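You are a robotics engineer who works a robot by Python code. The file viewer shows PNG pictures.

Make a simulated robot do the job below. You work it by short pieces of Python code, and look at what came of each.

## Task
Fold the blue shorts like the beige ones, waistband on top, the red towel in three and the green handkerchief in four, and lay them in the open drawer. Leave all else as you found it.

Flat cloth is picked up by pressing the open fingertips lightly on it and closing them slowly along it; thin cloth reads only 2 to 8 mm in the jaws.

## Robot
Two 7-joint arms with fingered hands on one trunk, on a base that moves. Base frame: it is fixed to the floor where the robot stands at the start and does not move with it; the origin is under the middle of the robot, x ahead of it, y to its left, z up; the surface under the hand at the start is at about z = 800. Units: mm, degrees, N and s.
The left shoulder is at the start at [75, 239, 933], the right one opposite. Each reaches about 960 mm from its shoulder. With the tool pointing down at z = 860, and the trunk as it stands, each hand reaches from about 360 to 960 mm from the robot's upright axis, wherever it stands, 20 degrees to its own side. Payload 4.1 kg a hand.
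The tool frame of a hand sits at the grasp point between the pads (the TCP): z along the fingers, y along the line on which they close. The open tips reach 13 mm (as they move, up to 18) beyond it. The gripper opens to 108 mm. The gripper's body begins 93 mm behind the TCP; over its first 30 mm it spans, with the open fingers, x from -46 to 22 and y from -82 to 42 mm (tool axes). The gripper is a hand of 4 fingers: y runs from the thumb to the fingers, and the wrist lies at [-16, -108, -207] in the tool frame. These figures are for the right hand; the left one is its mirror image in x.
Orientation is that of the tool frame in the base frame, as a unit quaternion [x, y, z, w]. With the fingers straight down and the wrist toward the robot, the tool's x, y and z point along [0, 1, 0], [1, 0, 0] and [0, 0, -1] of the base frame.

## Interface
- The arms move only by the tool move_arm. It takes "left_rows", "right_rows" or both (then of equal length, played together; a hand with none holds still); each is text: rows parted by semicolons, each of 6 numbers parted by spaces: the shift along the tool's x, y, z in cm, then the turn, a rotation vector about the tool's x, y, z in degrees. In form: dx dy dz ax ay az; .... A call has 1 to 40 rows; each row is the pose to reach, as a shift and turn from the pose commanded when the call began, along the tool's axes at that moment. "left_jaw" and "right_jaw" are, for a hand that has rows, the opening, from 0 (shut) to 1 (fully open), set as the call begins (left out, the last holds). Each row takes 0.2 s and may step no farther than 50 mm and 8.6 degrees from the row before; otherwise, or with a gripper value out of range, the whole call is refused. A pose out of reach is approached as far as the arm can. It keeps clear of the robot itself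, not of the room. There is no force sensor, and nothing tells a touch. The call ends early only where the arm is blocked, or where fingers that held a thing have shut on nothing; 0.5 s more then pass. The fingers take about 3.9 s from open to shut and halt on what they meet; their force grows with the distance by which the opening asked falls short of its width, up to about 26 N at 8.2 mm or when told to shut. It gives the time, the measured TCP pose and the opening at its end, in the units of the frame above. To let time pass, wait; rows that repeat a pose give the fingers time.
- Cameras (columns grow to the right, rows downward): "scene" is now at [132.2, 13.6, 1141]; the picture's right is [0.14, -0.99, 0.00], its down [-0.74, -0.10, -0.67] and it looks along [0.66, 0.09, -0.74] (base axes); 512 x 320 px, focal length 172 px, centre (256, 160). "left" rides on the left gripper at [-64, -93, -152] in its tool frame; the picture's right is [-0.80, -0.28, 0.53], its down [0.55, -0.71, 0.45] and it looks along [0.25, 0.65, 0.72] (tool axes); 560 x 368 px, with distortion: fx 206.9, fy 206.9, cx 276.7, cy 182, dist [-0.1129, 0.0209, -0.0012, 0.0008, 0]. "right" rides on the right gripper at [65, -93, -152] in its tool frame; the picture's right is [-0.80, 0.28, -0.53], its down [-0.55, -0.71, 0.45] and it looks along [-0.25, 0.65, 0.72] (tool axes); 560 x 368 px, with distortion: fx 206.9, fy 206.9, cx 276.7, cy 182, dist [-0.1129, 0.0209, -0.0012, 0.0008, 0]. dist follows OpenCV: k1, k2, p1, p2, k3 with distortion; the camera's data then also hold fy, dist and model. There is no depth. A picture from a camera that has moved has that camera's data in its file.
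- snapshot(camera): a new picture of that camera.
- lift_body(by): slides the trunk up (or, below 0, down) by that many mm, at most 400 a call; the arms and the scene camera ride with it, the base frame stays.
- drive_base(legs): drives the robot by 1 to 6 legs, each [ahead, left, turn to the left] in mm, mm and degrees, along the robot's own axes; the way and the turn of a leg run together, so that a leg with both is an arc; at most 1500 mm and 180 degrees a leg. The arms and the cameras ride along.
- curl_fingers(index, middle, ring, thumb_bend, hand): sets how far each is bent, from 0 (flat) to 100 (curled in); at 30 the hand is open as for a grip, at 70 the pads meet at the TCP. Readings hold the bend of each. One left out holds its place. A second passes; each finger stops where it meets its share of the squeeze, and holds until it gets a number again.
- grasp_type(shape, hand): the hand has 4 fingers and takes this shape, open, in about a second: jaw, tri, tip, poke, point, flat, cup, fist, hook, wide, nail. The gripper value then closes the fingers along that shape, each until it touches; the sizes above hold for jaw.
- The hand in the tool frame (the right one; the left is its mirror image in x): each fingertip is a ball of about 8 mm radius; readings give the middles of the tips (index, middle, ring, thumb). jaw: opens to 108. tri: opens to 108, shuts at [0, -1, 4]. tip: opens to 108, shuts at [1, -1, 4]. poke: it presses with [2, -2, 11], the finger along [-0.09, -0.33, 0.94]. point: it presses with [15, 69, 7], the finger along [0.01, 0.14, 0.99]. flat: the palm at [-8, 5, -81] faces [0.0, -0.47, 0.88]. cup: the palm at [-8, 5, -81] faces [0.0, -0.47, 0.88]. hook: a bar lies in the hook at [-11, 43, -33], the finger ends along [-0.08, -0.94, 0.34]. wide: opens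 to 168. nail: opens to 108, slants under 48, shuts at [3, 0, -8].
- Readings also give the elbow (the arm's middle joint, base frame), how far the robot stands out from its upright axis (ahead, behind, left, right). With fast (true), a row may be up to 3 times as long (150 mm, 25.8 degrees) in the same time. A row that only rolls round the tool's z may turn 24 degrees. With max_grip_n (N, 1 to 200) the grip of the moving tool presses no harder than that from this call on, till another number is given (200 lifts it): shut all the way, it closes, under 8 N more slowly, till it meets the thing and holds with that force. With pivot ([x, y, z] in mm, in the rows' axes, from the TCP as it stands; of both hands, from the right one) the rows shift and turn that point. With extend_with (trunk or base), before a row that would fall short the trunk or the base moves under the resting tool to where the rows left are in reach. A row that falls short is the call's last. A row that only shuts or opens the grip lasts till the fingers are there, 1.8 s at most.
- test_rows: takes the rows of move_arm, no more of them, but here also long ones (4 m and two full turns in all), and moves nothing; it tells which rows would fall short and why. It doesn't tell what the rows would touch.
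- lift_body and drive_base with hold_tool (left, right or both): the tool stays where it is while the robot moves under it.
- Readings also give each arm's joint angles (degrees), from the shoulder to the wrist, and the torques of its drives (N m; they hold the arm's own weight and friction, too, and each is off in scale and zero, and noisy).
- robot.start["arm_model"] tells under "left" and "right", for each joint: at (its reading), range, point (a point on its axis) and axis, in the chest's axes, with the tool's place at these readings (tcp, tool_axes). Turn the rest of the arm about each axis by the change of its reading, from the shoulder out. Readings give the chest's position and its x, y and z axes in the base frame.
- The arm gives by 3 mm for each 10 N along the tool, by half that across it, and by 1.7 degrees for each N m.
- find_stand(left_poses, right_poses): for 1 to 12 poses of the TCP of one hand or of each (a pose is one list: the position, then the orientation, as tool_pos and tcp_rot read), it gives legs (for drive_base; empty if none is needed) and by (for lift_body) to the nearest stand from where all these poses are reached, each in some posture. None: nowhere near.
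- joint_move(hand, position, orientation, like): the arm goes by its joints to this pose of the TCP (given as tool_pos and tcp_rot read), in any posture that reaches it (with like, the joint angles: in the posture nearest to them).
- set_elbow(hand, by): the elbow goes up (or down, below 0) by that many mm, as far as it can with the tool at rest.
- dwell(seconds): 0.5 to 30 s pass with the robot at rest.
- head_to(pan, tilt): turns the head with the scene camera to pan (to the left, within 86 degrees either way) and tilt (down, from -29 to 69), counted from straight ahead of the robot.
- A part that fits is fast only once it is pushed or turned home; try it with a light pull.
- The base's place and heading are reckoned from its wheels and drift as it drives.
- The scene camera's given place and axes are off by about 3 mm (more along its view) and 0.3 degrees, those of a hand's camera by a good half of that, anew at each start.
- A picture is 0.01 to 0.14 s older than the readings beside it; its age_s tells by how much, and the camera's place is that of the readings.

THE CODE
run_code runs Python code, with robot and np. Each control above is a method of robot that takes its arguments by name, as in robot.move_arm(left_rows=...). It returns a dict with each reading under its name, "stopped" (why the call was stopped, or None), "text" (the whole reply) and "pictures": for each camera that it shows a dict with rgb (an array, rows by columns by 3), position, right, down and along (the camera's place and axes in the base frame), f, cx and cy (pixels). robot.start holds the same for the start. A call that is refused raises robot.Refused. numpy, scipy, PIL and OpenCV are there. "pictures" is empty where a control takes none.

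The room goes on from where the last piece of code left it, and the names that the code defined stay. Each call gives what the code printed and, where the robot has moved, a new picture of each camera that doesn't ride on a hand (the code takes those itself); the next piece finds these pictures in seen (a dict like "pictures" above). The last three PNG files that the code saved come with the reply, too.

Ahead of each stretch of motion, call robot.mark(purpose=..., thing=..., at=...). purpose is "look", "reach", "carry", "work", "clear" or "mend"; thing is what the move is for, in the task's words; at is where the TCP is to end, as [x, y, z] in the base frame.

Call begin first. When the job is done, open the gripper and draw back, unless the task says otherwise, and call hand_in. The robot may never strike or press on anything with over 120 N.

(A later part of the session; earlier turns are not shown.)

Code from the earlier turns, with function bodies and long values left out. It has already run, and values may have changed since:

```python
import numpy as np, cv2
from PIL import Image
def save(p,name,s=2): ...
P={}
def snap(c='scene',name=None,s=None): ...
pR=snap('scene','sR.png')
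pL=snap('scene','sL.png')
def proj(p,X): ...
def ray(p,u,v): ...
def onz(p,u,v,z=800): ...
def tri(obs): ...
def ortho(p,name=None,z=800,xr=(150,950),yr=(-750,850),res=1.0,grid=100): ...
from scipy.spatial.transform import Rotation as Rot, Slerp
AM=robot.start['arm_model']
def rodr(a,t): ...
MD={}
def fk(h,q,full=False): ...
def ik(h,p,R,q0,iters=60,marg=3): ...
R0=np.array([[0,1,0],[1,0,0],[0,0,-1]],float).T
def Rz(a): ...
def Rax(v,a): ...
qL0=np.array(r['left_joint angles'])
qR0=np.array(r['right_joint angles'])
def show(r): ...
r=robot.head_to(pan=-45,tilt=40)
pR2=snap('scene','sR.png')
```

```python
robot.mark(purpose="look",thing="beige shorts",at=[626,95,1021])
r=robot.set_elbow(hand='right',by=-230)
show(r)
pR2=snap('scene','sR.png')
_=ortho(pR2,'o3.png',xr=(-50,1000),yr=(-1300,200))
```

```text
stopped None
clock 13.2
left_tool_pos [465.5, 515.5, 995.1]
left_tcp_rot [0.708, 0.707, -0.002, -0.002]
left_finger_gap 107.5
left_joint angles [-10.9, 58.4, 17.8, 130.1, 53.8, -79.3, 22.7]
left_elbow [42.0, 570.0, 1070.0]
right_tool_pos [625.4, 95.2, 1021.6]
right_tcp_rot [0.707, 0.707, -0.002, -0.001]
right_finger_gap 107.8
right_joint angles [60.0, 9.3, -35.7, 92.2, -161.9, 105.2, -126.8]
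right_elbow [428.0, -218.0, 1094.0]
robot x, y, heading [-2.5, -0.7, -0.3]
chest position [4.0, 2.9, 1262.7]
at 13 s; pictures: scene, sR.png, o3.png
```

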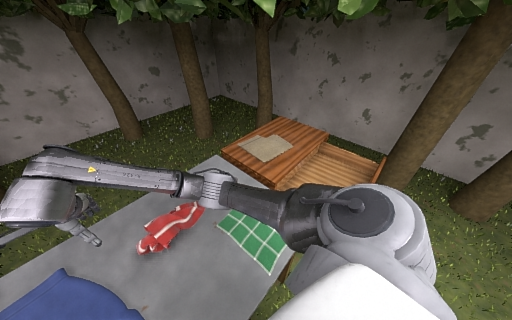

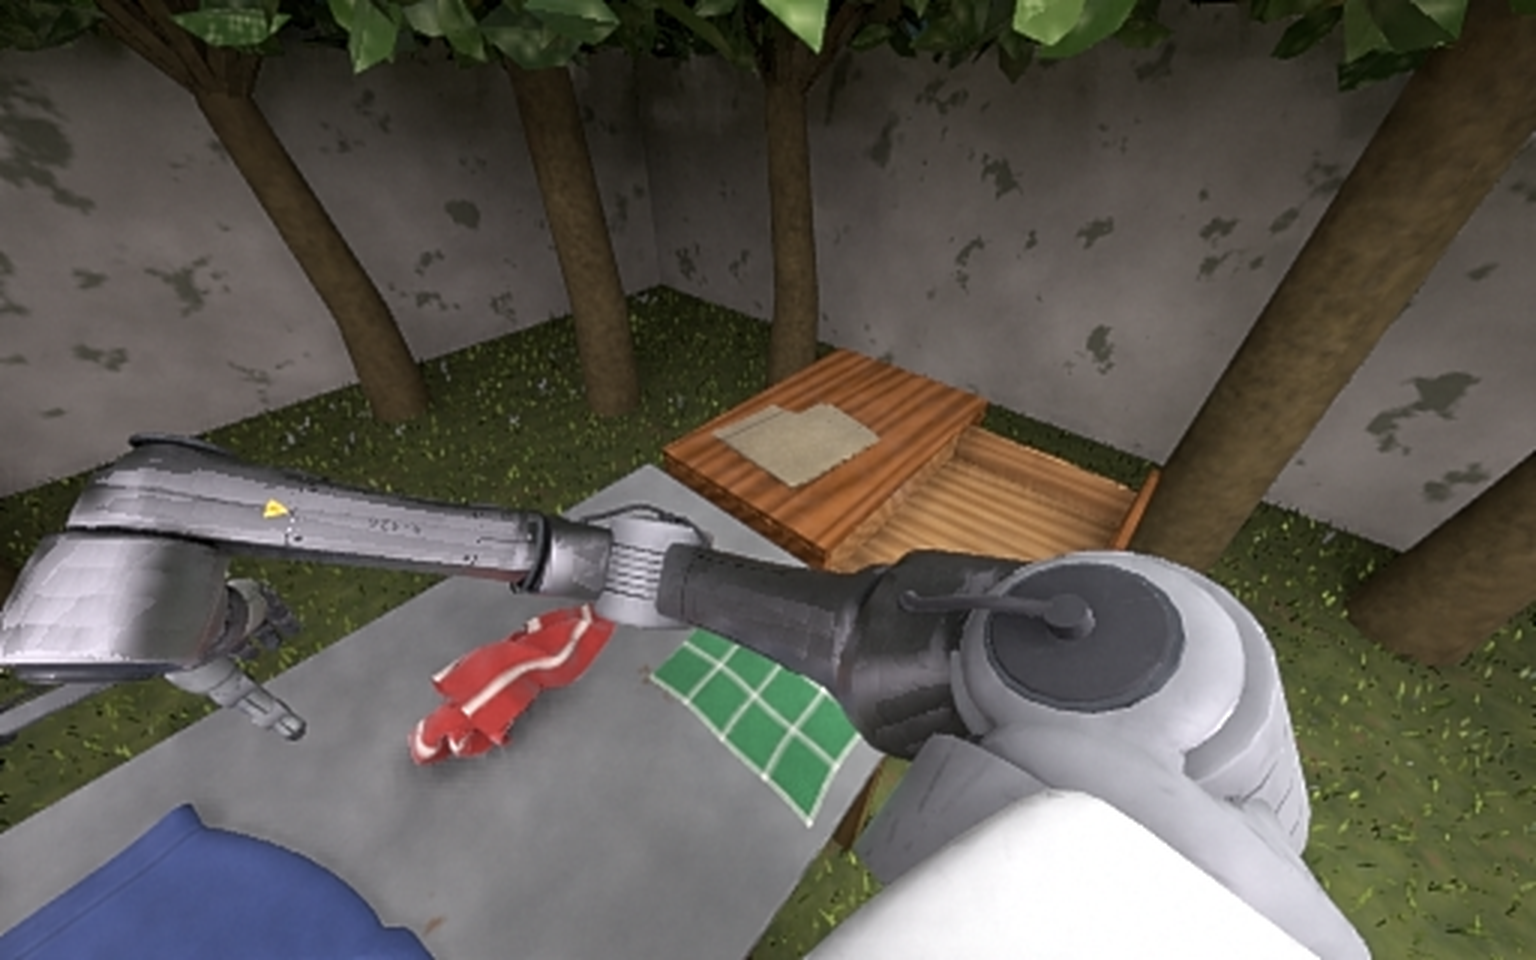

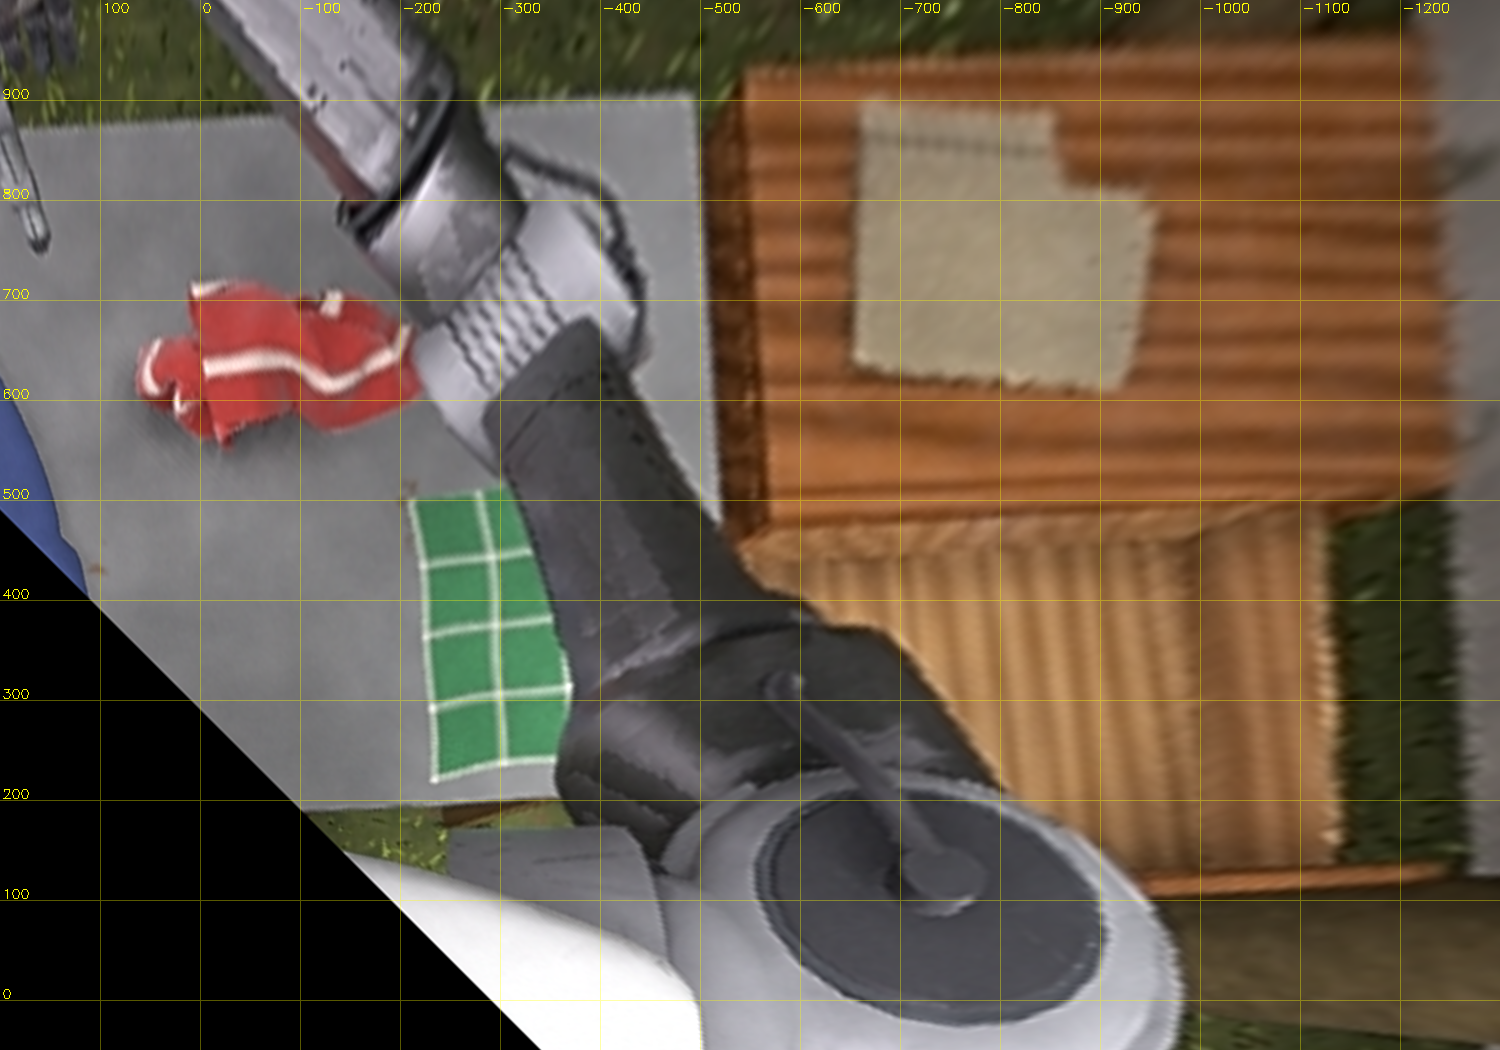

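```python
def avgsnap(c='scene',n=6):
    ps=[snap(c) for _ in range(n)]
    p=dict(ps[-1]); p['rgb']=np.mean([q['rgb'] for q in ps],0).astype(np.uint8); return p
def crop(p,box,name,s=8):
    im=Image.fromarray(p['rgb']).crop(box); im.resize((im.width*s,im.height*s),Image.BICUBIC).save(name)
pR2=avgsnap()
crop(pR2,(220,110,330,185),'c1.png',12)
a=ortho(pR2,None,xr=(550,960),yr=(-1020,-580),res=0.6,grid=0)
b=ortho(P['scene'],None,xr=(550,960),yr=(-1020,-580),res=0.6,grid=0)
Image.fromarray(np.hstack([a,b])).save('c2.png')
crop(P['scene'],(430,80,512,160),'c3.png',12)
```

```text
at 13 s; pictures: c1.png, c2.png, c3.png
```

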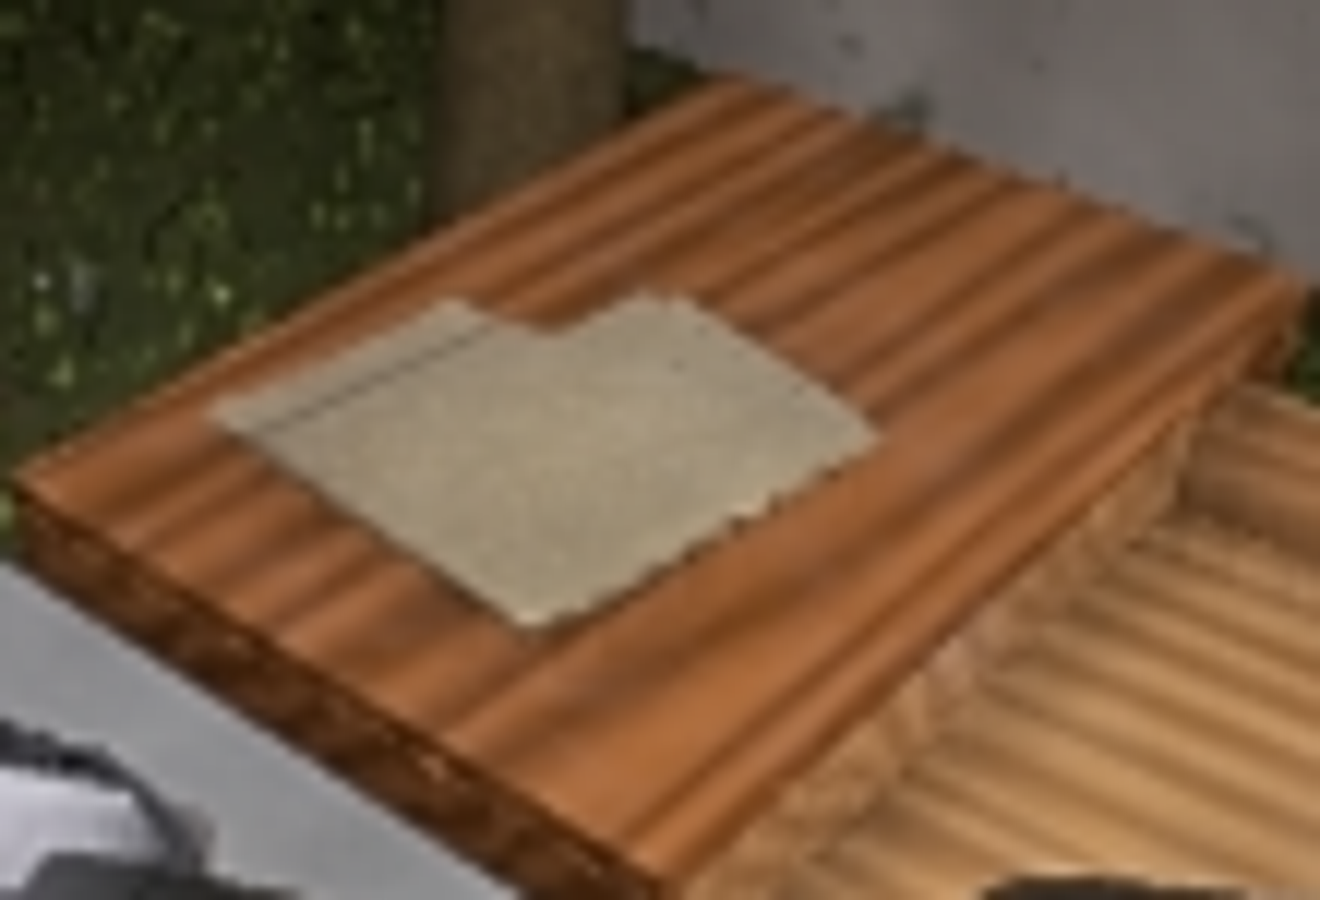

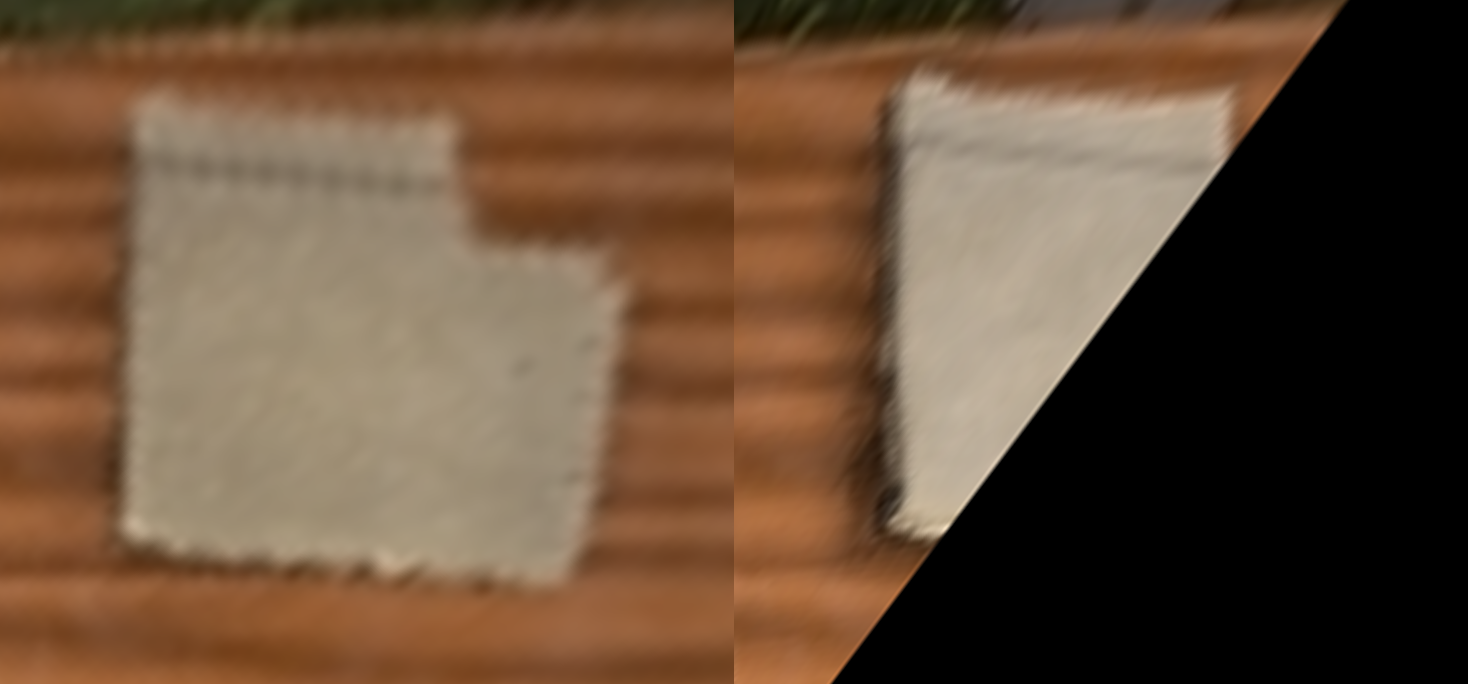

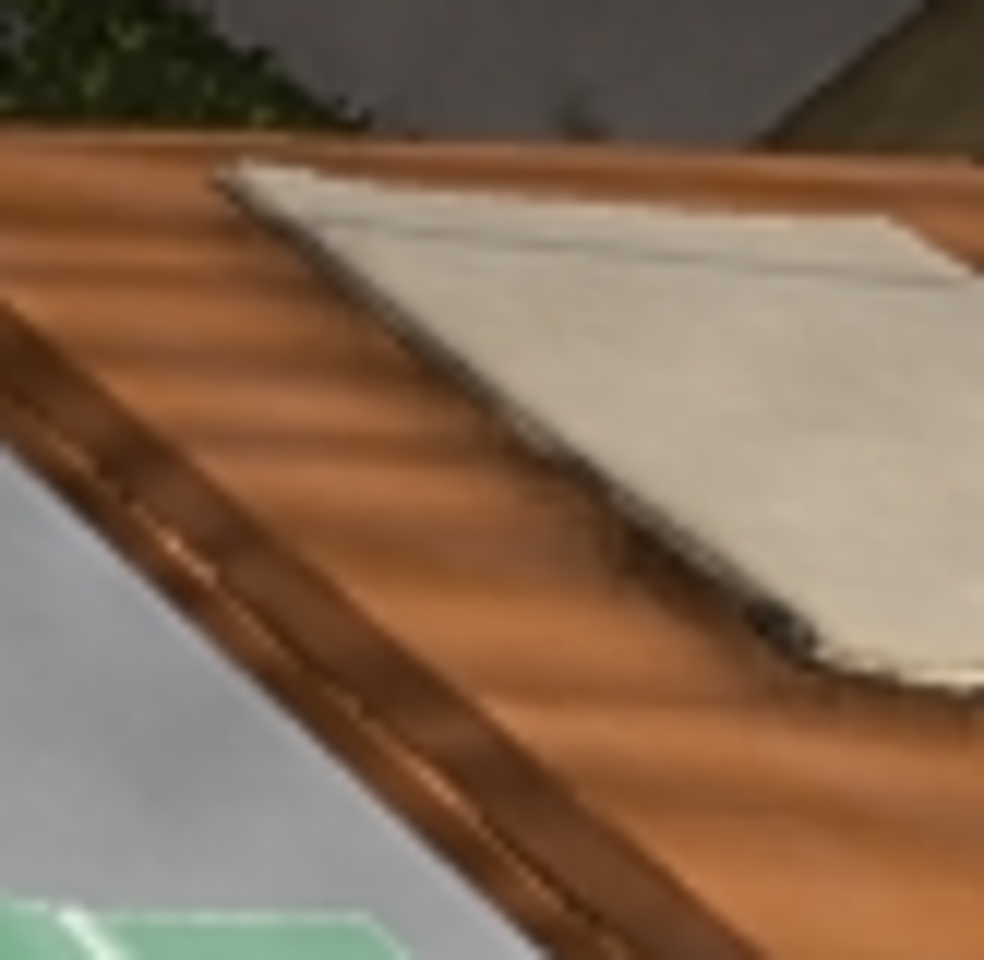

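```python
import time
qL=np.array(r['left_joint angles']); qR=np.array(r['right_joint angles'])
def frame(o,ang):
    u=np.array([np.cos(np.radians(ang)),np.sin(np.radians(ang)),0]); v=np.array([-u[1],u[0],0]); o=np.array([o[0],o[1],0.])
    return (lambda s,t,z: o+s*u+t*v+np.array([0,0,z])),u,v
S,su,sv=frame((243,394),6.2)
def fold1(s,t0,t1,yaw,tilt,n=5):
    out=[]
    for k in range(n):
        a=k/(n-1); t=(t0+t1)/2+(t0-t1)/2*np.cos(np.pi*a); z=815+0.75*abs(t1-t0)/2*np.sin(np.pi*a)
        out.append((S(s,t,z),Rax(su,-tilt*a)@Rz(yaw+6.2)@R0))
    return out
def evalpath(h,path,base,cz,seeds):
    Rb=Rz(base[2]); o=np.array([base[0]+4,base[1]+2,cz]); best=None
    for q0 in seeds:
        q=q0; E=0; M=1e9; qs=[]
        for p,R in path:
            q,e=ik(h,Rb.T@(p-o),Rb.T@R,q,iters=40); E=max(E,e); qs.append(q)
            M=min(M,(q-MD[h]['rg'][:,0]).min(),(MD[h]['rg'][:,1]-q).min())
            if E>30: break
        sc=(E if E>2 else 0)-M*0.1
        if best is None or sc<best[0]: best=(sc,E,M,qs)
    return best
nat=np.array([30,40,-20,90,0,0,0.])
t=time.time()
for base in [(-80,400,0),(-120,500,-15),(-130,600,-25),(-60,250,15),(-40,150,30)]:
  for cz in [1262]:
    res=[]
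    for h,s,t0,t1 in ([('left',455,-160,130),('right',35,-285,255)] if base[2]<=0 else [('right',455,-160,130),('left',35,-285,255)]):
        for yaw in ([-90,-60] if h=='left' else [90,60]):
            b=evalpath(h,fold1(s,t0,t1,yaw,20),base,cz,[qL if h=='left' else qR,nat])
            res.append((h,yaw,round(b[1]),round(b[2])))
    print(base,cz,res)
print(time.time()-t)
```

```text
(-80, 400, 0) 1262 [('left', -90, 42, 16), ('left', -60, 11, 19), ('right', 90, 9, 7), ('right', 60, 5, 9)]
(-120, 500, -15) 1262 [('left', -90, 50, 23), ('left', -60, 21, 19), ('right', 90, 4, 10), ('right', 60, 5, 6)]
(-130, 600, -25) 1262 [('left', -90, 59, 14), ('left', -60, 33, 21), ('right', 90, 1, 15), ('right', 60, 2, 16)]
(-60, 250, 15) 1262 [('right', 90, 31, 3), ('right', 60, 37, 15), ('left', -90, 23, 3), ('left', -60, 59, 3)]
(-40, 150, 30) 1262 [('right', 90, 31, 3), ('right', 60, 31, 21), ('left', -90, 3, 9), ('left', -60, 18, 4)]
0.8032279014587402
at 13 s; pictures: none, as the robot has not moved
```

```python
out=[]
for hd in [0,-10,-20,-30]:
 for bx in [-30,-70,-110]:
  for by in [350,420,490]:
   for cz in [1180,1230,1280]:
    base=(bx,by,hd)
    bl=evalpath('left',fold1(450,-160,130,-70,15),base,cz,[qL,nat])
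    if bl[1]>4: continue
    br=evalpath('right',fold1(35,-285,255,80,15),base,cz,[qR,nat])
    out.append((round(max(bl[1],br[1]),1),round(bl[2]),round(br[2]),base,cz))
out.sort(key=lambda o:(max(o[0],2),-min(o[1],o[2])))
for o in out[:25]: print(o)
```

```text
(np.float64(0.6), 48, 16, (-70, 490, -20), 1230)
(np.float64(1.2), 43, 16, (-70, 490, -20), 1280)
(np.float64(1.5), 40, 15, (-30, 490, -20), 1230)
(np.float64(0.3), 44, 15, (-70, 490, -20), 1180)
(np.float64(1.5), 33, 14, (-70, 490, -10), 1180)
(np.float64(0.8), 36, 14, (-30, 490, -20), 1180)
(np.float64(1.7), 39, 10, (-70, 490, -30), 1180)
(np.float64(2.1), 30, 10, (-30, 490, -30), 1180)
(np.float64(2.4), 38, 9, (-30, 490, -30), 1280)
(np.float64(2.5), 53, 9, (-110, 420, -20), 1180)
(np.float64(2.6), 33, 9, (-30, 490, -30), 1230)
(np.float64(2.7), 46, 10, (-110, 490, -20), 1180)
(np.float64(2.8), 45, 9, (-70, 420, -20), 1180)
(np.float64(3.0), 26, 15, (-70, 490, -10), 1230)
(np.float64(3.4), 43, 16, (-30, 490, -20), 1280)
(np.float64(4.2), 36, 8, (-110, 420, -10), 1180)
(np.float64(4.4), 48, 8, (-70, 420, -20), 1230)
(np.float64(4.7), 36, 7, (-30, 350, 0), 1280)
(np.float64(4.8), 38, 8, (-30, 490, -10), 1180)
(np.float64(4.9), 36, 14, (-70, 420, -10), 1280)
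(np.float64(4.9), 33, 9, (-70, 350, 0), 1230)
(np.float64(5.6), 50, 8, (-110, 350, -10), 1180)
(np.float64(5.7), 42, 7, (-110, 350, -10), 1230)
(np.float64(5.8), 52, 7, (-70, 420, -20), 1280)
(np.float64(6.5), 46, 7, (-70, 490, -30), 1280)
at 13 s; pictures: none, as the robot has not moved
```

```python
for z in [200,300]:
    print(z,[np.round(onz(P['scene'],u/3,v/3,z)[:2]) for u,v in [(708,827),(870,843),(575,950),(945,958)]])
print([np.round(onz(P['scene'],u/3,v/3,0)[:2]) for u,v in [(415,825),(408,847),(300,836)]], np.round(onz(pL,597/3,660/3,0)))
def quat(R): return Rot.from_matrix(R).as_quat()
def pose(p,R): return [float(x) for x in np.r_[p,quat(R)]]
print(robot.find_stand(left_poses=[pose(*x) for x in fold1(450,-160,130,-70,15)],right_poses=[pose(*x) for x in fold1(35,-285,255,80,15)])['text'])
crop(P['scene'],(0,230,200,320),'c1.png',6); crop(pL,(120,120,330,320),'c2.png',5)
```

```text
200 [array([252., 121.]), array([ 266., -124.]), array([ 91., 269.]), array([ 152., -225.])]
300 [array([239., 110.]), array([ 252., -110.]), array([ 95., 242.]), array([ 150., -200.])]
[array([205., 684.]), array([172., 677.]), array([160., 883.])] [216. 727.   0.]
legs: [[0.0, 375.0, 0.0]]
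by: -300.0
at 13 s; pictures: scene, c1.png, c2.png
```

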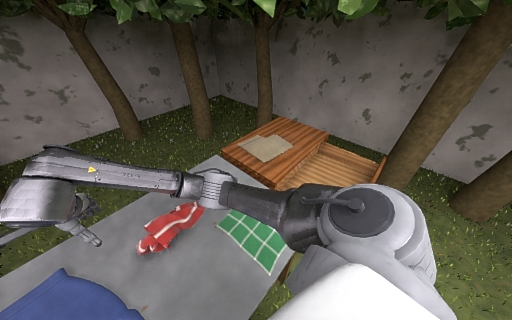

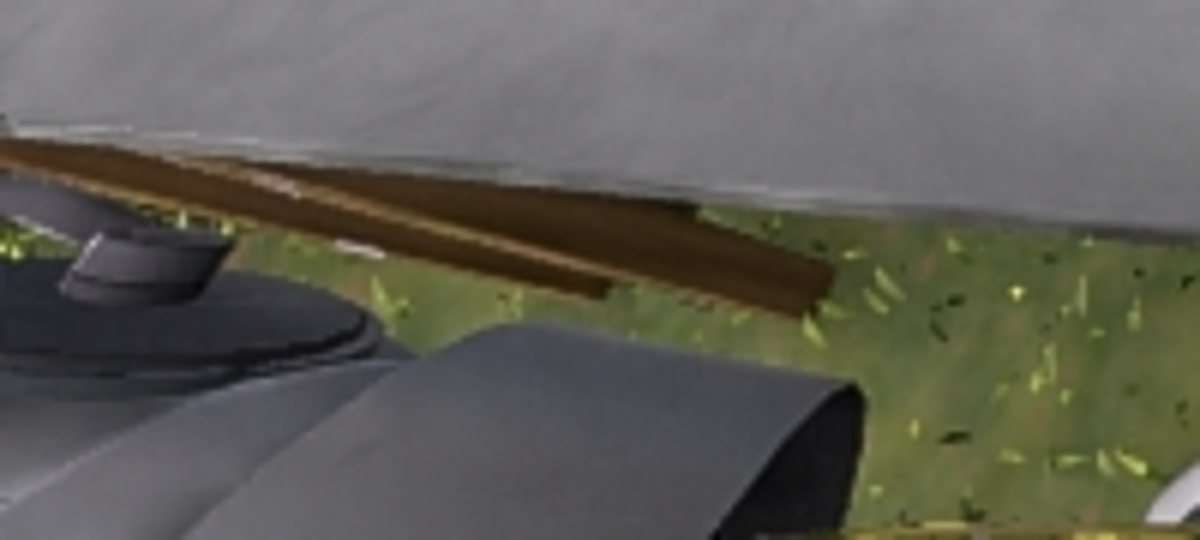

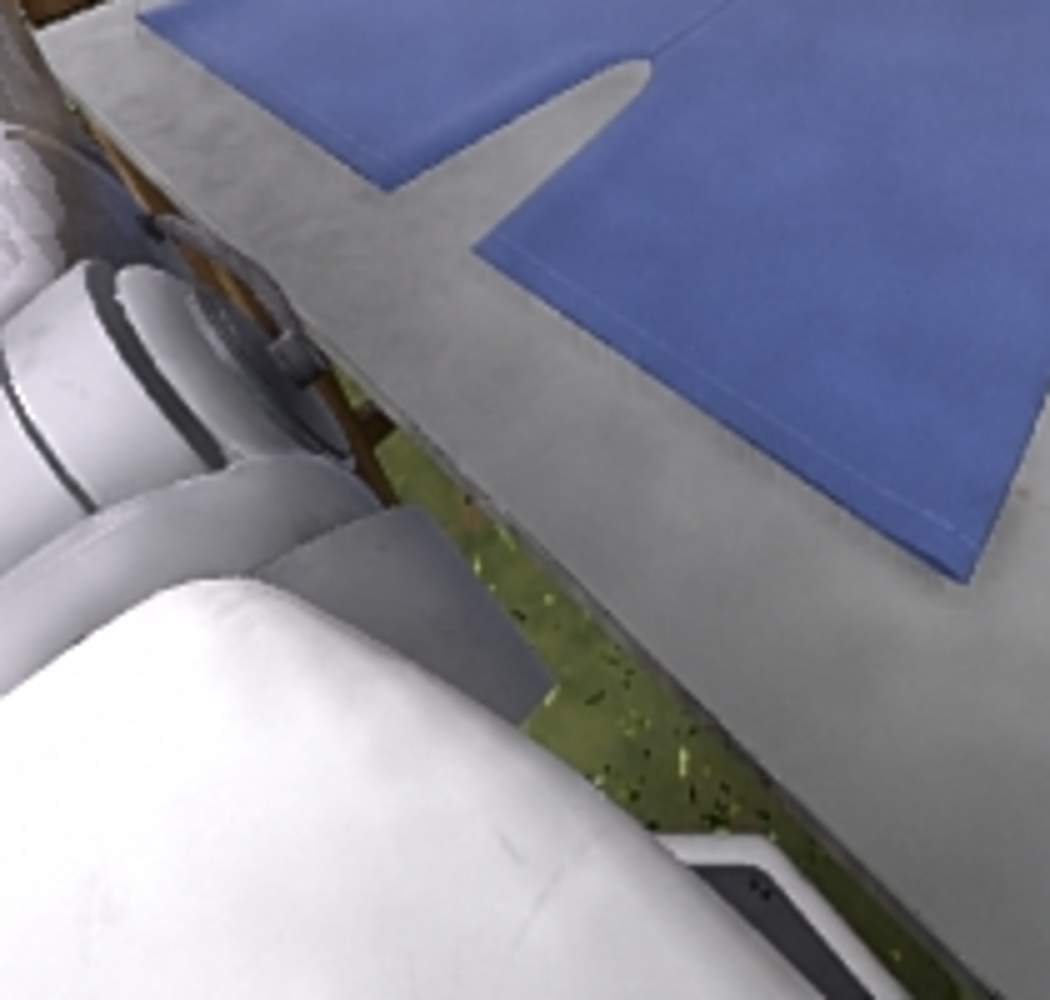

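```python
def leg_to(cur,tgt):
    dth=tgt[2]-cur[2]; mid=np.radians(cur[2]+dth/2); d=np.array(tgt[:2])-np.array(cur[:2])
    k=np.sinc(np.radians(dth/2)/np.pi)
    return [float((d[0]*np.cos(mid)+d[1]*np.sin(mid))/k),float((-d[0]*np.sin(mid)+d[1]*np.cos(mid))/k),float(dth)]
robot.mark(purpose="reach",thing="blue shorts",at=[545,345,1021])
lg=leg_to(r['robot x, y, heading'],(-80,470,-20)); print(lg)
r=robot.drive_base(legs=[lg])
print(r['stopped'])
r=robot.head_to(pan=15,tilt=55)
show(r)
p=avgsnap(n=3); save(p,'s.png',3)
_=ortho(p,'o1.png',xr=(100,900),yr=(-300,850))
```

```text
[-160.02367038041652, 451.8986074897282, -19.7]
None
stopped None
clock 18.4
left_tool_pos [539.1, 810.3, 994.9]
left_tcp_rot [0.823, 0.569, -0.001, -0.002]
left_finger_gap 107.5
left_joint angles [-10.9, 58.4, 17.8, 130.1, 53.8, -79.3, 22.7]
left_elbow [162.0, 1010.0, 1070.0]
right_tool_pos [541.7, 360.7, 1021.4]
right_tcp_rot [0.822, 0.57, -0.001, 0.0]
right_finger_gap 107.8
right_joint angles [60.0, 9.4, -35.8, 92.2, -161.9, 105.2, -126.7]
right_elbow [247.0, 137.0, 1094.0]
robot x, y, heading [-79.5, 490.3, -20.4]
chest position [-72.8, 491.9, 1262.5]
at 18 s; pictures: scene, s.png, o1.png
```

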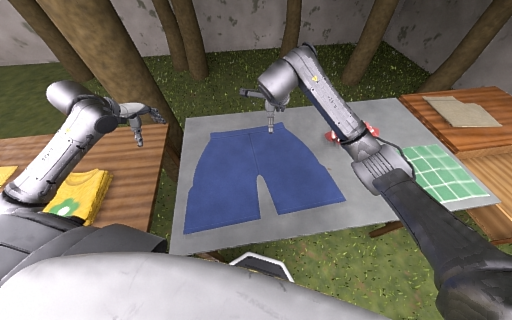

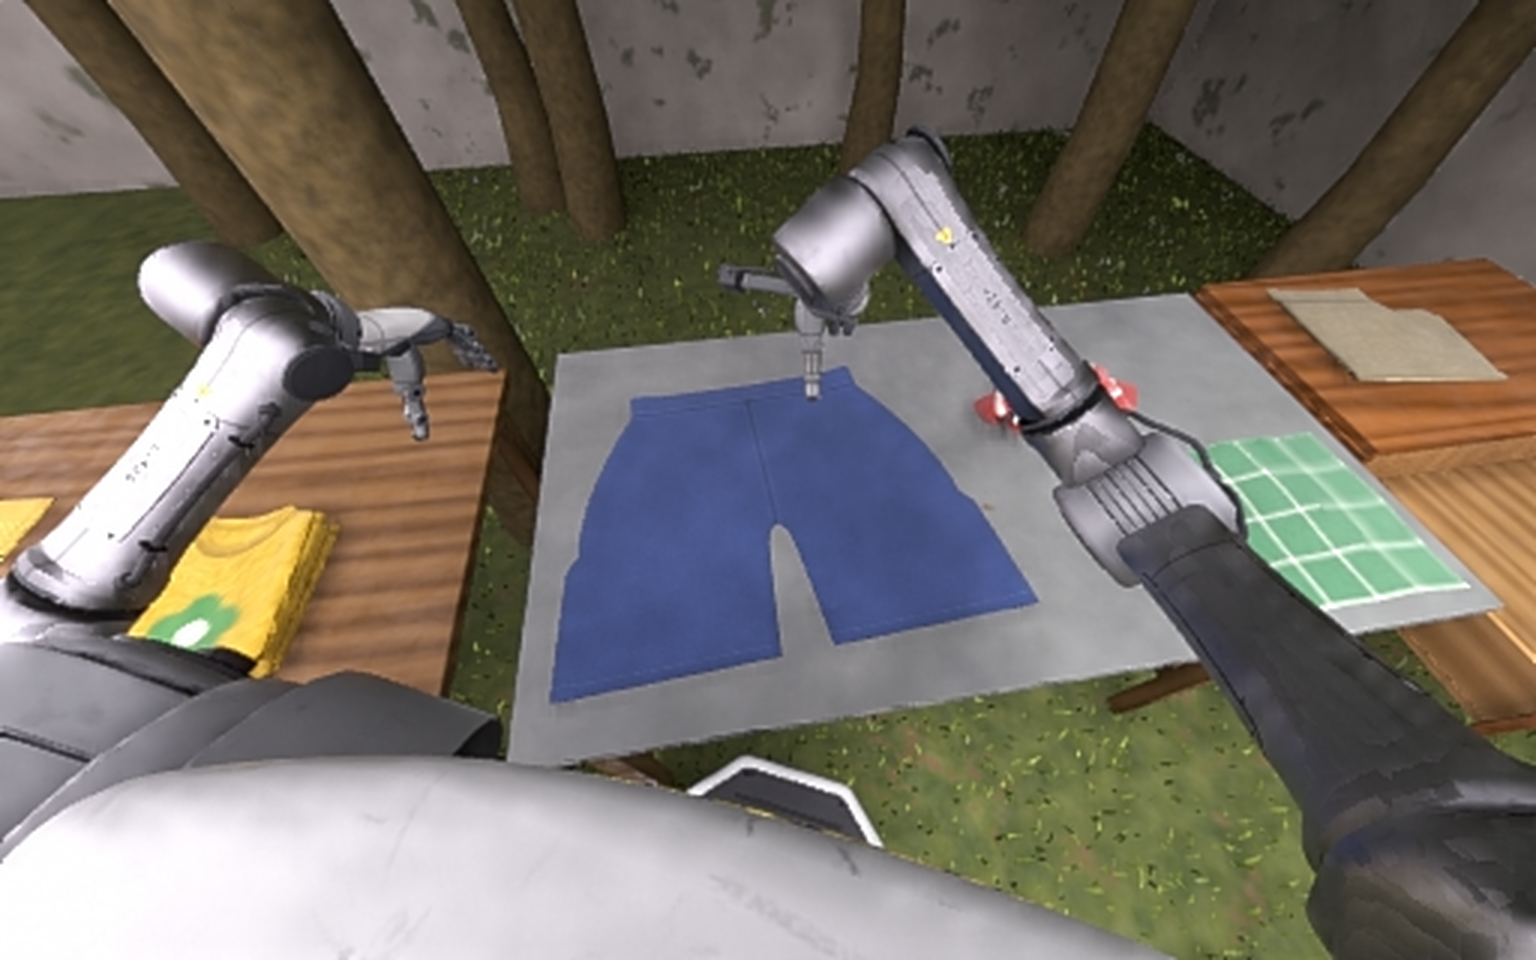

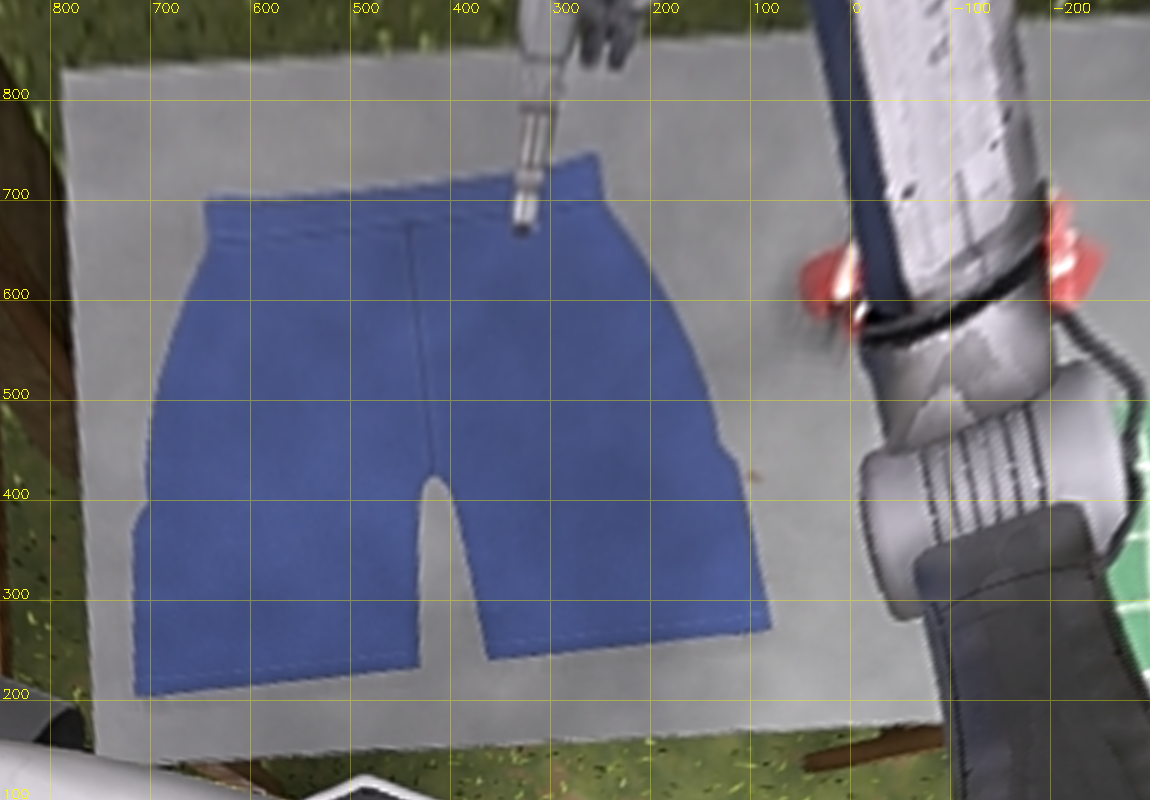

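```python
from scipy.interpolate import CubicSpline, PchipInterpolator
CMD={}
def sync(r,hands=('left','right')):
    for h in hands: CMD[h]=(np.array(r[h+'_tool_pos'],float),Rot.from_quat(r[h+'_tcp_rot']).as_matrix())
sync(r)
def rows_of(h,path,start=None):
    p0,Rr=start or CMD[h]; out=[]
    for p,R in path:
        d=Rr.T@(np.array(p)-p0)/10; a=np.degrees(Rot.from_matrix(Rr.T@R).as_rotvec())
        out.append(' '.join('%.3f'%x for x in np.r_[d,a]))
    return '; '.join(out)
def spl(keys,n,ease=0.6,ts=None):
    ps=np.array([k[0] for k in keys],float); Rs=Rot.from_matrix(np.array([k[1] for k in keys]))
    if ts is None:
        d=np.linalg.norm(np.diff(ps,axis=0),axis=1); a=np.degrees((Rs[1:]*Rs[:-1].inv()).magnitude())*5.8
        ts=np.r_[0,np.cumsum(np.maximum(np.maximum(d,a),1e-3))]
    ts=np.array(ts,float); ts/=ts[-1]
    f=PchipInterpolator(ts,ps); sl=Slerp(ts,Rs)
    x=np.arange(1,n+1)/n; x=(1-ease)*x+ease*(0.5-0.5*np.cos(np.pi*x)); x=np.clip(x,0,1)
    return [(f(t),sl(t).as_matrix()) for t in x]
def steps(h,path):
    P_=[CMD[h]]+list(path)
    return (max(np.linalg.norm(P_[i+1][0]-P_[i][0]) for i in range(len(path))), max(np.degrees(Rot.from_matrix(P_[i+1][1]@P_[i][1].T).magnitude()) for i in range(len(path))))
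def test(left=None,right=None):
    kw={}
    if left: kw['left_rows']=rows_of('left',left); print('L step',np.round(steps('left',left),1))
    if right: kw['right_rows']=rows_of('right',right); print('R step',np.round(steps('right',right),1))
    t=robot.test_rows(**kw); print(t['text']); return t
def go(left=None,right=None,lj=None,rj=None,quiet=False,**kw):
    global r
    if left: kw['left_rows']=rows_of('left',left)
    if right: kw['right_rows']=rows_of('right',right)
    if lj is not None: kw['left_jaw']=lj
    if rj is not None: kw['right_jaw']=rj
    r=robot.move_arm(**kw)
    for h,pa in (('left',left),('right',right)):
        if pa:
            if r['stopped']: sync(r,[h])
            else: CMD[h]=(np.array(pa[-1][0],float),pa[-1][1])
            e=np.array(r[h+'_tool_pos'])-pa[-1][0]; ea=np.degrees(Rot.from_matrix(Rot.from_quat(r[h+'_tcp_rot']).as_matrix()@pa[-1][1].T).as_rotvec())
            if not quiet: print(h,'pos',r[h+'_tool_pos'],'err',np.round(e,1),np.round(ea,1),'gap',r[h+'_finger_gap'],'q',r[h+'_joint angles'])
    if r['stopped']: print('STOPPED',r['stopped'])
    return r
def tips(r,h):
    R=Rot.from_quat(r[h+'_tcp_rot']).as_matrix(); return np.array(r[h+'_tool_pos'])+np.array(r[h+'_fingertips'])@R.T
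def Y(a): return Rz(a)@R0
S,su,sv=frame((237,397),6.1)
RL=Y(-64); RR=Y(86)
gl=S(452,-155,0); gr=S(32,-275,0)
Z=lambda p,z: np.array([p[0],p[1],z],float)
pl=spl([CMD['left'],(np.array([640,520,950.]),Y(-45)),(Z(gl,850),RL)],20)
pr=spl([CMD['right'],(np.array([390,170,940.]),Y(45)),(Z(gr,850),RR)],20)
_=test(pl,pr)
fl=[(p,R) for p,R in fold1(452,-135,125,-70,15,n=9)]; fr=[(p,R) for p,R in fold1(32,-255,245,80,15,n=9)]
_=test(pl[3::4]+fl,pr[3::4]+fr)
```

```text
L step [37.5  3. ]
R step [26.5  7.1]
every row is in reach
left fingertips at the last pose, as now bent (base frame): [[721.0, 232.0, 847.0], [738.0, 241.0, 847.0], [754.0, 248.0, 851.0], [681.0, 349.0, 849.0]]
right fingertips at the last pose, as now bent (base frame): [[292.0, 188.0, 847.0], [311.0, 188.0, 847.0], [329.0, 187.0, 851.0], [299.0, 65.0, 849.0]]
L step [148.4  11.6]
R step [101.1  28.3]
right hand would fall short: row 11, 12, 13, 14 (row 11: the arm would meet the robot's body; short by 36.0 mm and 1.0 degrees; another posture of the arm reaches the last pose; with extend_with the robot looks for a place from which the rows are in reach)
left fingertips at the last pose, as now bent (base frame): [[691.0, 512.0, 828.0], [708.0, 520.0, 826.0], [724.0, 528.0, 829.0], [651.0, 625.0, 799.0]]
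right fingertips at the last pose, as now bent (base frame): [[237.0, 702.0, 796.0], [256.0, 702.0, 797.0], [274.0, 702.0, 801.0], [244.0, 584.0, 830.0]]
at 18 s; pictures: scene
```

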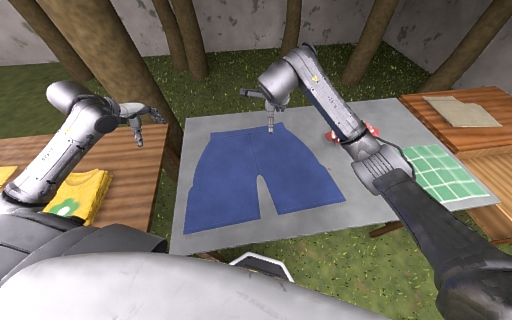

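```python
def foldp(s,t0,t1,yaw0,yaw1,tilt,n=9,k=0.75,z0=815,z1=822,ds=0):
    out=[]
    for i in range(n):
        a=i/(n-1); t=(t0+t1)/2+(t0-t1)/2*np.cos(np.pi*a); z=z0+(z1-z0)*a+k*abs(t1-t0)/2*np.sin(np.pi*a)
        out.append((S(s+ds*np.sin(np.pi*a),t,z),Rax(su,-tilt*a)@Y(yaw0+(yaw1-yaw0)*a+6.1)))
    return out
for y0,y1,tilt,k in [(80,105,15,.75),(90,110,15,.75),(90,90,0,.75),(90,90,25,.7),(100,120,0,.75),(80,60,15,.75)]:
    pr=spl([CMD['right'],(np.array([390,170,940.]),Y(45)),(Z(gr,850),Y(y0+6))],20)
    t=robot.test_rows(left_rows=rows_of('left',pl[3::4]+fl),right_rows=rows_of('right',pr[3::4]+foldp(32,-255,245,y0,y1,tilt,k=k)))
    print(y0,y1,tilt,k,t['text'].split('\n')[0])
```

```text
80 105 15 0.75 right hand would fall short: row 11, 12, 13, 14 (row 11: the arm would meet the robot's body; short by 59.0 mm and 2.0 degrees; another posture of the arm reaches the last pose; with extend_with the robot looks for a place from which the rows are in reach)
90 110 15 0.75 right hand would fall short: row 11, 12, 13, 14 (row 11: the arm would meet the robot's body; short by 72.0 mm and 3.0 degrees; another posture of the arm reaches the last pose; with extend_with the robot looks for a place from which the rows are in reach)
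90 90 0 0.75 right hand would fall short: row 12, 13, 14 (row 12: the arm would meet the robot's body; short by 55.0 mm and 0.0 degrees; another posture of the arm reaches the last pose; with extend_with the robot looks for a place from which the rows are in reach)
90 90 25 0.7 right hand would fall short: row 10, 11, 12, 13, 14 (row 10: the arm would meet the robot's body; short by 9.0 mm and 0.0 degrees; another posture of the arm reaches the last pose; with extend_with the robot looks for a place from which the rows are in reach)
100 120 0 0.75 right hand would fall short: row 5, 7, 11, 12, 13, 14 (row 5: joint 3, 5 at its end (1 is at the shoulder); short by 15.0 mm and 8.0 degrees; another posture of the arm reaches the last pose; with extend_with the robot looks for a place from which the rows are in reach)
80 60 15 0.75 right hand would fall short: row 12 (row 12: the arm would meet the robot's body; short by 45.0 mm and 2.0 degrees; another posture of the arm reaches the last pose; with extend_with the robot looks for a place from which the rows are in reach)
at 18 s; pictures: scene
```

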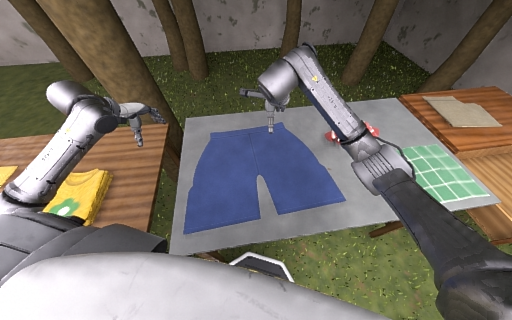

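```python
for y0,y1,tilt,k in [(70,45,15,.75),(70,45,0,.75),(60,30,0,.75),(75,55,0,.65),(60,60,0,.7),(45,45,0,.7)]:
    pr=spl([CMD['right'],(np.array([390,170,940.]),Y(35)),(Z(gr,850),Y(y0+6))],20)
    t=robot.test_rows(left_rows=rows_of('left',pl[3::4]+fl),right_rows=rows_of('right',pr[3::4]+foldp(32,-255,245,y0,y1,tilt,k=k)))
    print(y0,y1,tilt,k,t['text'].split('\n')[0])
print(t.keys())
def chest(r):
    return np.array(r['chest position']),np.array(r['chest axes']).T
def family(h,p,R,r,n=30):
    o,C=chest(r); sols=[]
    rng=np.random.default_rng(0)
    for i in range(n):
        q0=rng.uniform(MD[h]['rg'][:,0],MD[h]['rg'][:,1])
        q,e=ik(h,C.T@(p-o),C.T@R,q0,iters=100)
        if e<1: sols.append((q,fk(h,q,True)[2][3]))
    sols.sort(key=lambda s:s[1][2]); return sols
for P_,R_ in [(Z(gr,815),Y(86)),foldp(32,-255,245,80,80,15)[6],foldp(32,-255,245,80,80,15)[8]]:
    print(P_)
    for q,e in family('right',P_,R_,r): print(np.round(q),np.round(e))
```

```text
70 45 15 0.75 right hand would fall short: row 13 (row 13: the arm would meet the robot's body; short by 20.0 mm and 1.0 degrees; another posture of the arm reaches the last pose; with extend_with the robot looks for a place from which the rows are in reach)
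70 45 0 0.75 every row is in reach
60 30 0 0.75 every row is in reach
75 55 0 0.65 every row is in reach
60 60 0 0.7 every row is in reach
45 45 0 0.7 every row is in reach
dict_keys(['stopped', 'text', 'every row is in reach', 'left fingertips at the last pose, as now bent (base frame)', 'right fingertips at the last pose, as now bent (base frame)', 'pictures'])
[298.04143383 126.95751565 815.        ]
[  16.   29.  -16.  111.   72. -101.  -65.] [ 204. -414. -316.]
[  17.   28.   -8.   88. -112.  102.   92.] [ 214. -408. -315.]
[  17.   28.   -8.   88. -112.  102.   92.] [ 214. -408. -315.]
[  17.   28.   -8.   88. -112.  101.   93.] [ 214. -410. -314.]
[ 21.  43. -30. 111.  82. -85. -61.] [ 225. -482. -258.]
[ 24.  45. -32.  88. -93.  81.  97.] [ 241. -486. -244.]
[ 27.  49. -39.  88. -88.  76.  97.] [ 251. -501. -220.]
[ 32.  53. -50.  88. -81.  68.  96.] [ 267. -516. -187.]
[ 52.  62. -85.  90. -59.  48.  88.] [ 319. -527.  -90.]
[  69.   62. -112.   94.  -37.   35.   74.] [ 357. -508.  -27.]
[  77.   60. -125.   96.  -21.   29.   61.] [ 376. -490.    3.]
[  82.   58. -117.  109.  136.  -26.  -85.] [ 391. -471.   33.]
[  85.   56. -120.  108.  143.  -24.  -90.] [ 400. -459.   42.]
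[250.56512321 571.20453633 952.83252147]
[  41.   -5.  -66.  124.   45. -105.    2.] [ 315. -150. -286.]
[  44.   -3.  -68.  125.   47. -102.    5.] [ 332. -157. -274.]
[  44.   -3.  -68.  125.   47. -101.    5.] [ 334. -158. -273.]
[ 53.   2. -72. 125.  52. -92.  12.] [ 380. -175. -228.]
[ 123.    4. -121.  121.   23.  -14.   87.] [401. -69. 177.]
[ 128.    1. -124.  113.  -16.   -5.  129.] [379. -45. 195.]
[ 128.    1. -124.  113.  -16.   -5.  129.] [379. -45. 195.]
[ 142.   -7. -116.  106. -124.   -3. -108.] [300.  18. 231.]
[ 142.   -7. -116.  106. -124.   -3. -108.] [300.  18. 231.]
[ 142.   -7. -116.  106. -123.   -3. -108.] [300.  18. 231.]
[ 142.   -7. -116.  106. -123.   -3. -108.] [300.  18. 231.]
[ 142.   -7. -116.  106. -123.   -3. -108.] [300.  18. 231.]
[242.78411673 644.0132466  822.        ]
[ 47.  -8. -87. 104.  39. -81.   8.] [ 327. -126. -267.]
[ 47.  -7. -88. 104.  40. -80.   9.] [ 329. -126. -265.]
[ 47.  -7. -88. 104.  40. -80.   9.] [ 329. -126. -265.]
[ 52.  -7. -90. 105.  42. -77.  13.] [ 350. -124. -244.]
[  82.   -7. -106.  106.   50.  -50.   37.] [420. -75. -90.]
[  83.   -7. -107.  106.   50.  -49.   38.] [420. -73. -86.]
at 18 s; pictures: scene
```

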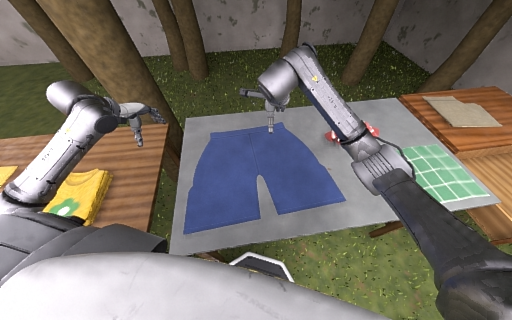

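```python
RR=Y(81)
robot.mark(purpose="reach",thing="blue shorts",at=[float(x) for x in Z(gr,850)])
r=robot.joint_move(hand='right',position=[float(x) for x in Z(gr,920)],orientation=[float(x) for x in quat(RR)],like=[28,48,-42,111,86,-78,-55])
show(r); sync(r,['right'])
pl=spl([CMD['left'],(np.array([640,520,950.]),Y(-45)),(Z(gl,850),RL)],20)
pr=spl([CMD['right'],(Z(gr,850),RR)],20)
_=test(pl[3::4]+fl,pr[3::4]+foldp(32,-255,245,75,75,15))
```

```text
stopped None
clock 23.7
left_tool_pos [538.8, 809.9, 995.2]
left_tcp_rot [0.823, 0.569, -0.001, -0.002]
left_finger_gap 107.5
left_joint angles [-10.9, 58.3, 17.8, 129.8, 53.9, -79.1, 22.4]
left_elbow [162.0, 1010.0, 1070.0]
right_tool_pos [298.0, 127.3, 919.0]
right_tcp_rot [0.077, 0.997, -0.001, 0.0]
right_finger_gap 108.2
right_joint angles [29.3, 56.6, -32.6, 122.6, 92.7, -77.6, -46.4]
right_elbow [-27.0, -98.0, 1091.0]
robot x, y, heading [-79.5, 490.4, -20.4]
chest position [-74.5, 490.4, 1263.1]
L step [148.4  11.6]
R step [96.9  1.9]
every row is in reach
left fingertips at the last pose, as now bent (base frame): [[691.0, 512.0, 828.0], [708.0, 520.0, 826.0], [724.0, 528.0, 829.0], [651.0, 625.0, 799.0]]
right fingertips at the last pose, as now bent (base frame): [[245.0, 703.0, 804.0], [264.0, 701.0, 805.0], [282.0, 699.0, 810.0], [242.0, 584.0, 838.0]]
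at 24 s; pictures: scene
```

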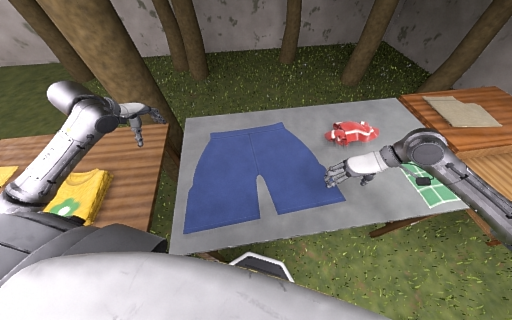

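```python
pRa=snap('right'); pLa=snap('left'); pS=snap('scene')
robot.mark(purpose="reach",thing="blue shorts",at=[float(x) for x in Z(gl,845)])
pl=spl([CMD['left'],(np.array([640,520,950.]),Y(-45)),(Z(gl,845),RL)],20)
pr=spl([CMD['right'],(Z(gr,845),RR)],20)
go(pl,pr,lj=0.46,rj=0.46)
for h in ('left','right'): print(r[h+'_fingertips'],np.round(tips(r,h)))
pRb=snap('right','r.png'); pLb=snap('left','l.png'); save(pRa,'ra.png')
```

```text
left pos [701.9, 290.6, 845.8] err [-1.  -0.3  0.8] [0.2 0.3 0.2] gap 49.6 q [52.8, 18.8, -38.7, 60.1, 51.9, -57.0, -9.7]
right pos [298.4, 126.7, 846.1] err [ 0.4 -0.3  1.1] [0.  0.1 0.1] gap 49.9 q [25.5, 53.0, -37.0, 117.4, 86.6, -74.0, -52.1]
[[-8.5, 32.1, 3.7], [9.9, 32.0, 4.4], [26.8, 32.5, -0.6], [2.8, -33.2, 3.2]] [[708. 258. 842.]
 [725. 266. 841.]
 [740. 273. 846.]
 [690. 322. 843.]]
[[7.4, 32.0, 3.6], [-9.8, 33.5, 4.0], [-27.2, 32.5, -0.2], [-2.0, -33.0, 3.3]] [[296. 159. 843.]
 [313. 158. 842.]
 [330. 155. 846.]
 [295.  94. 843.]]
at 29 s; pictures: scene, r.png, l.png, ra.png
```

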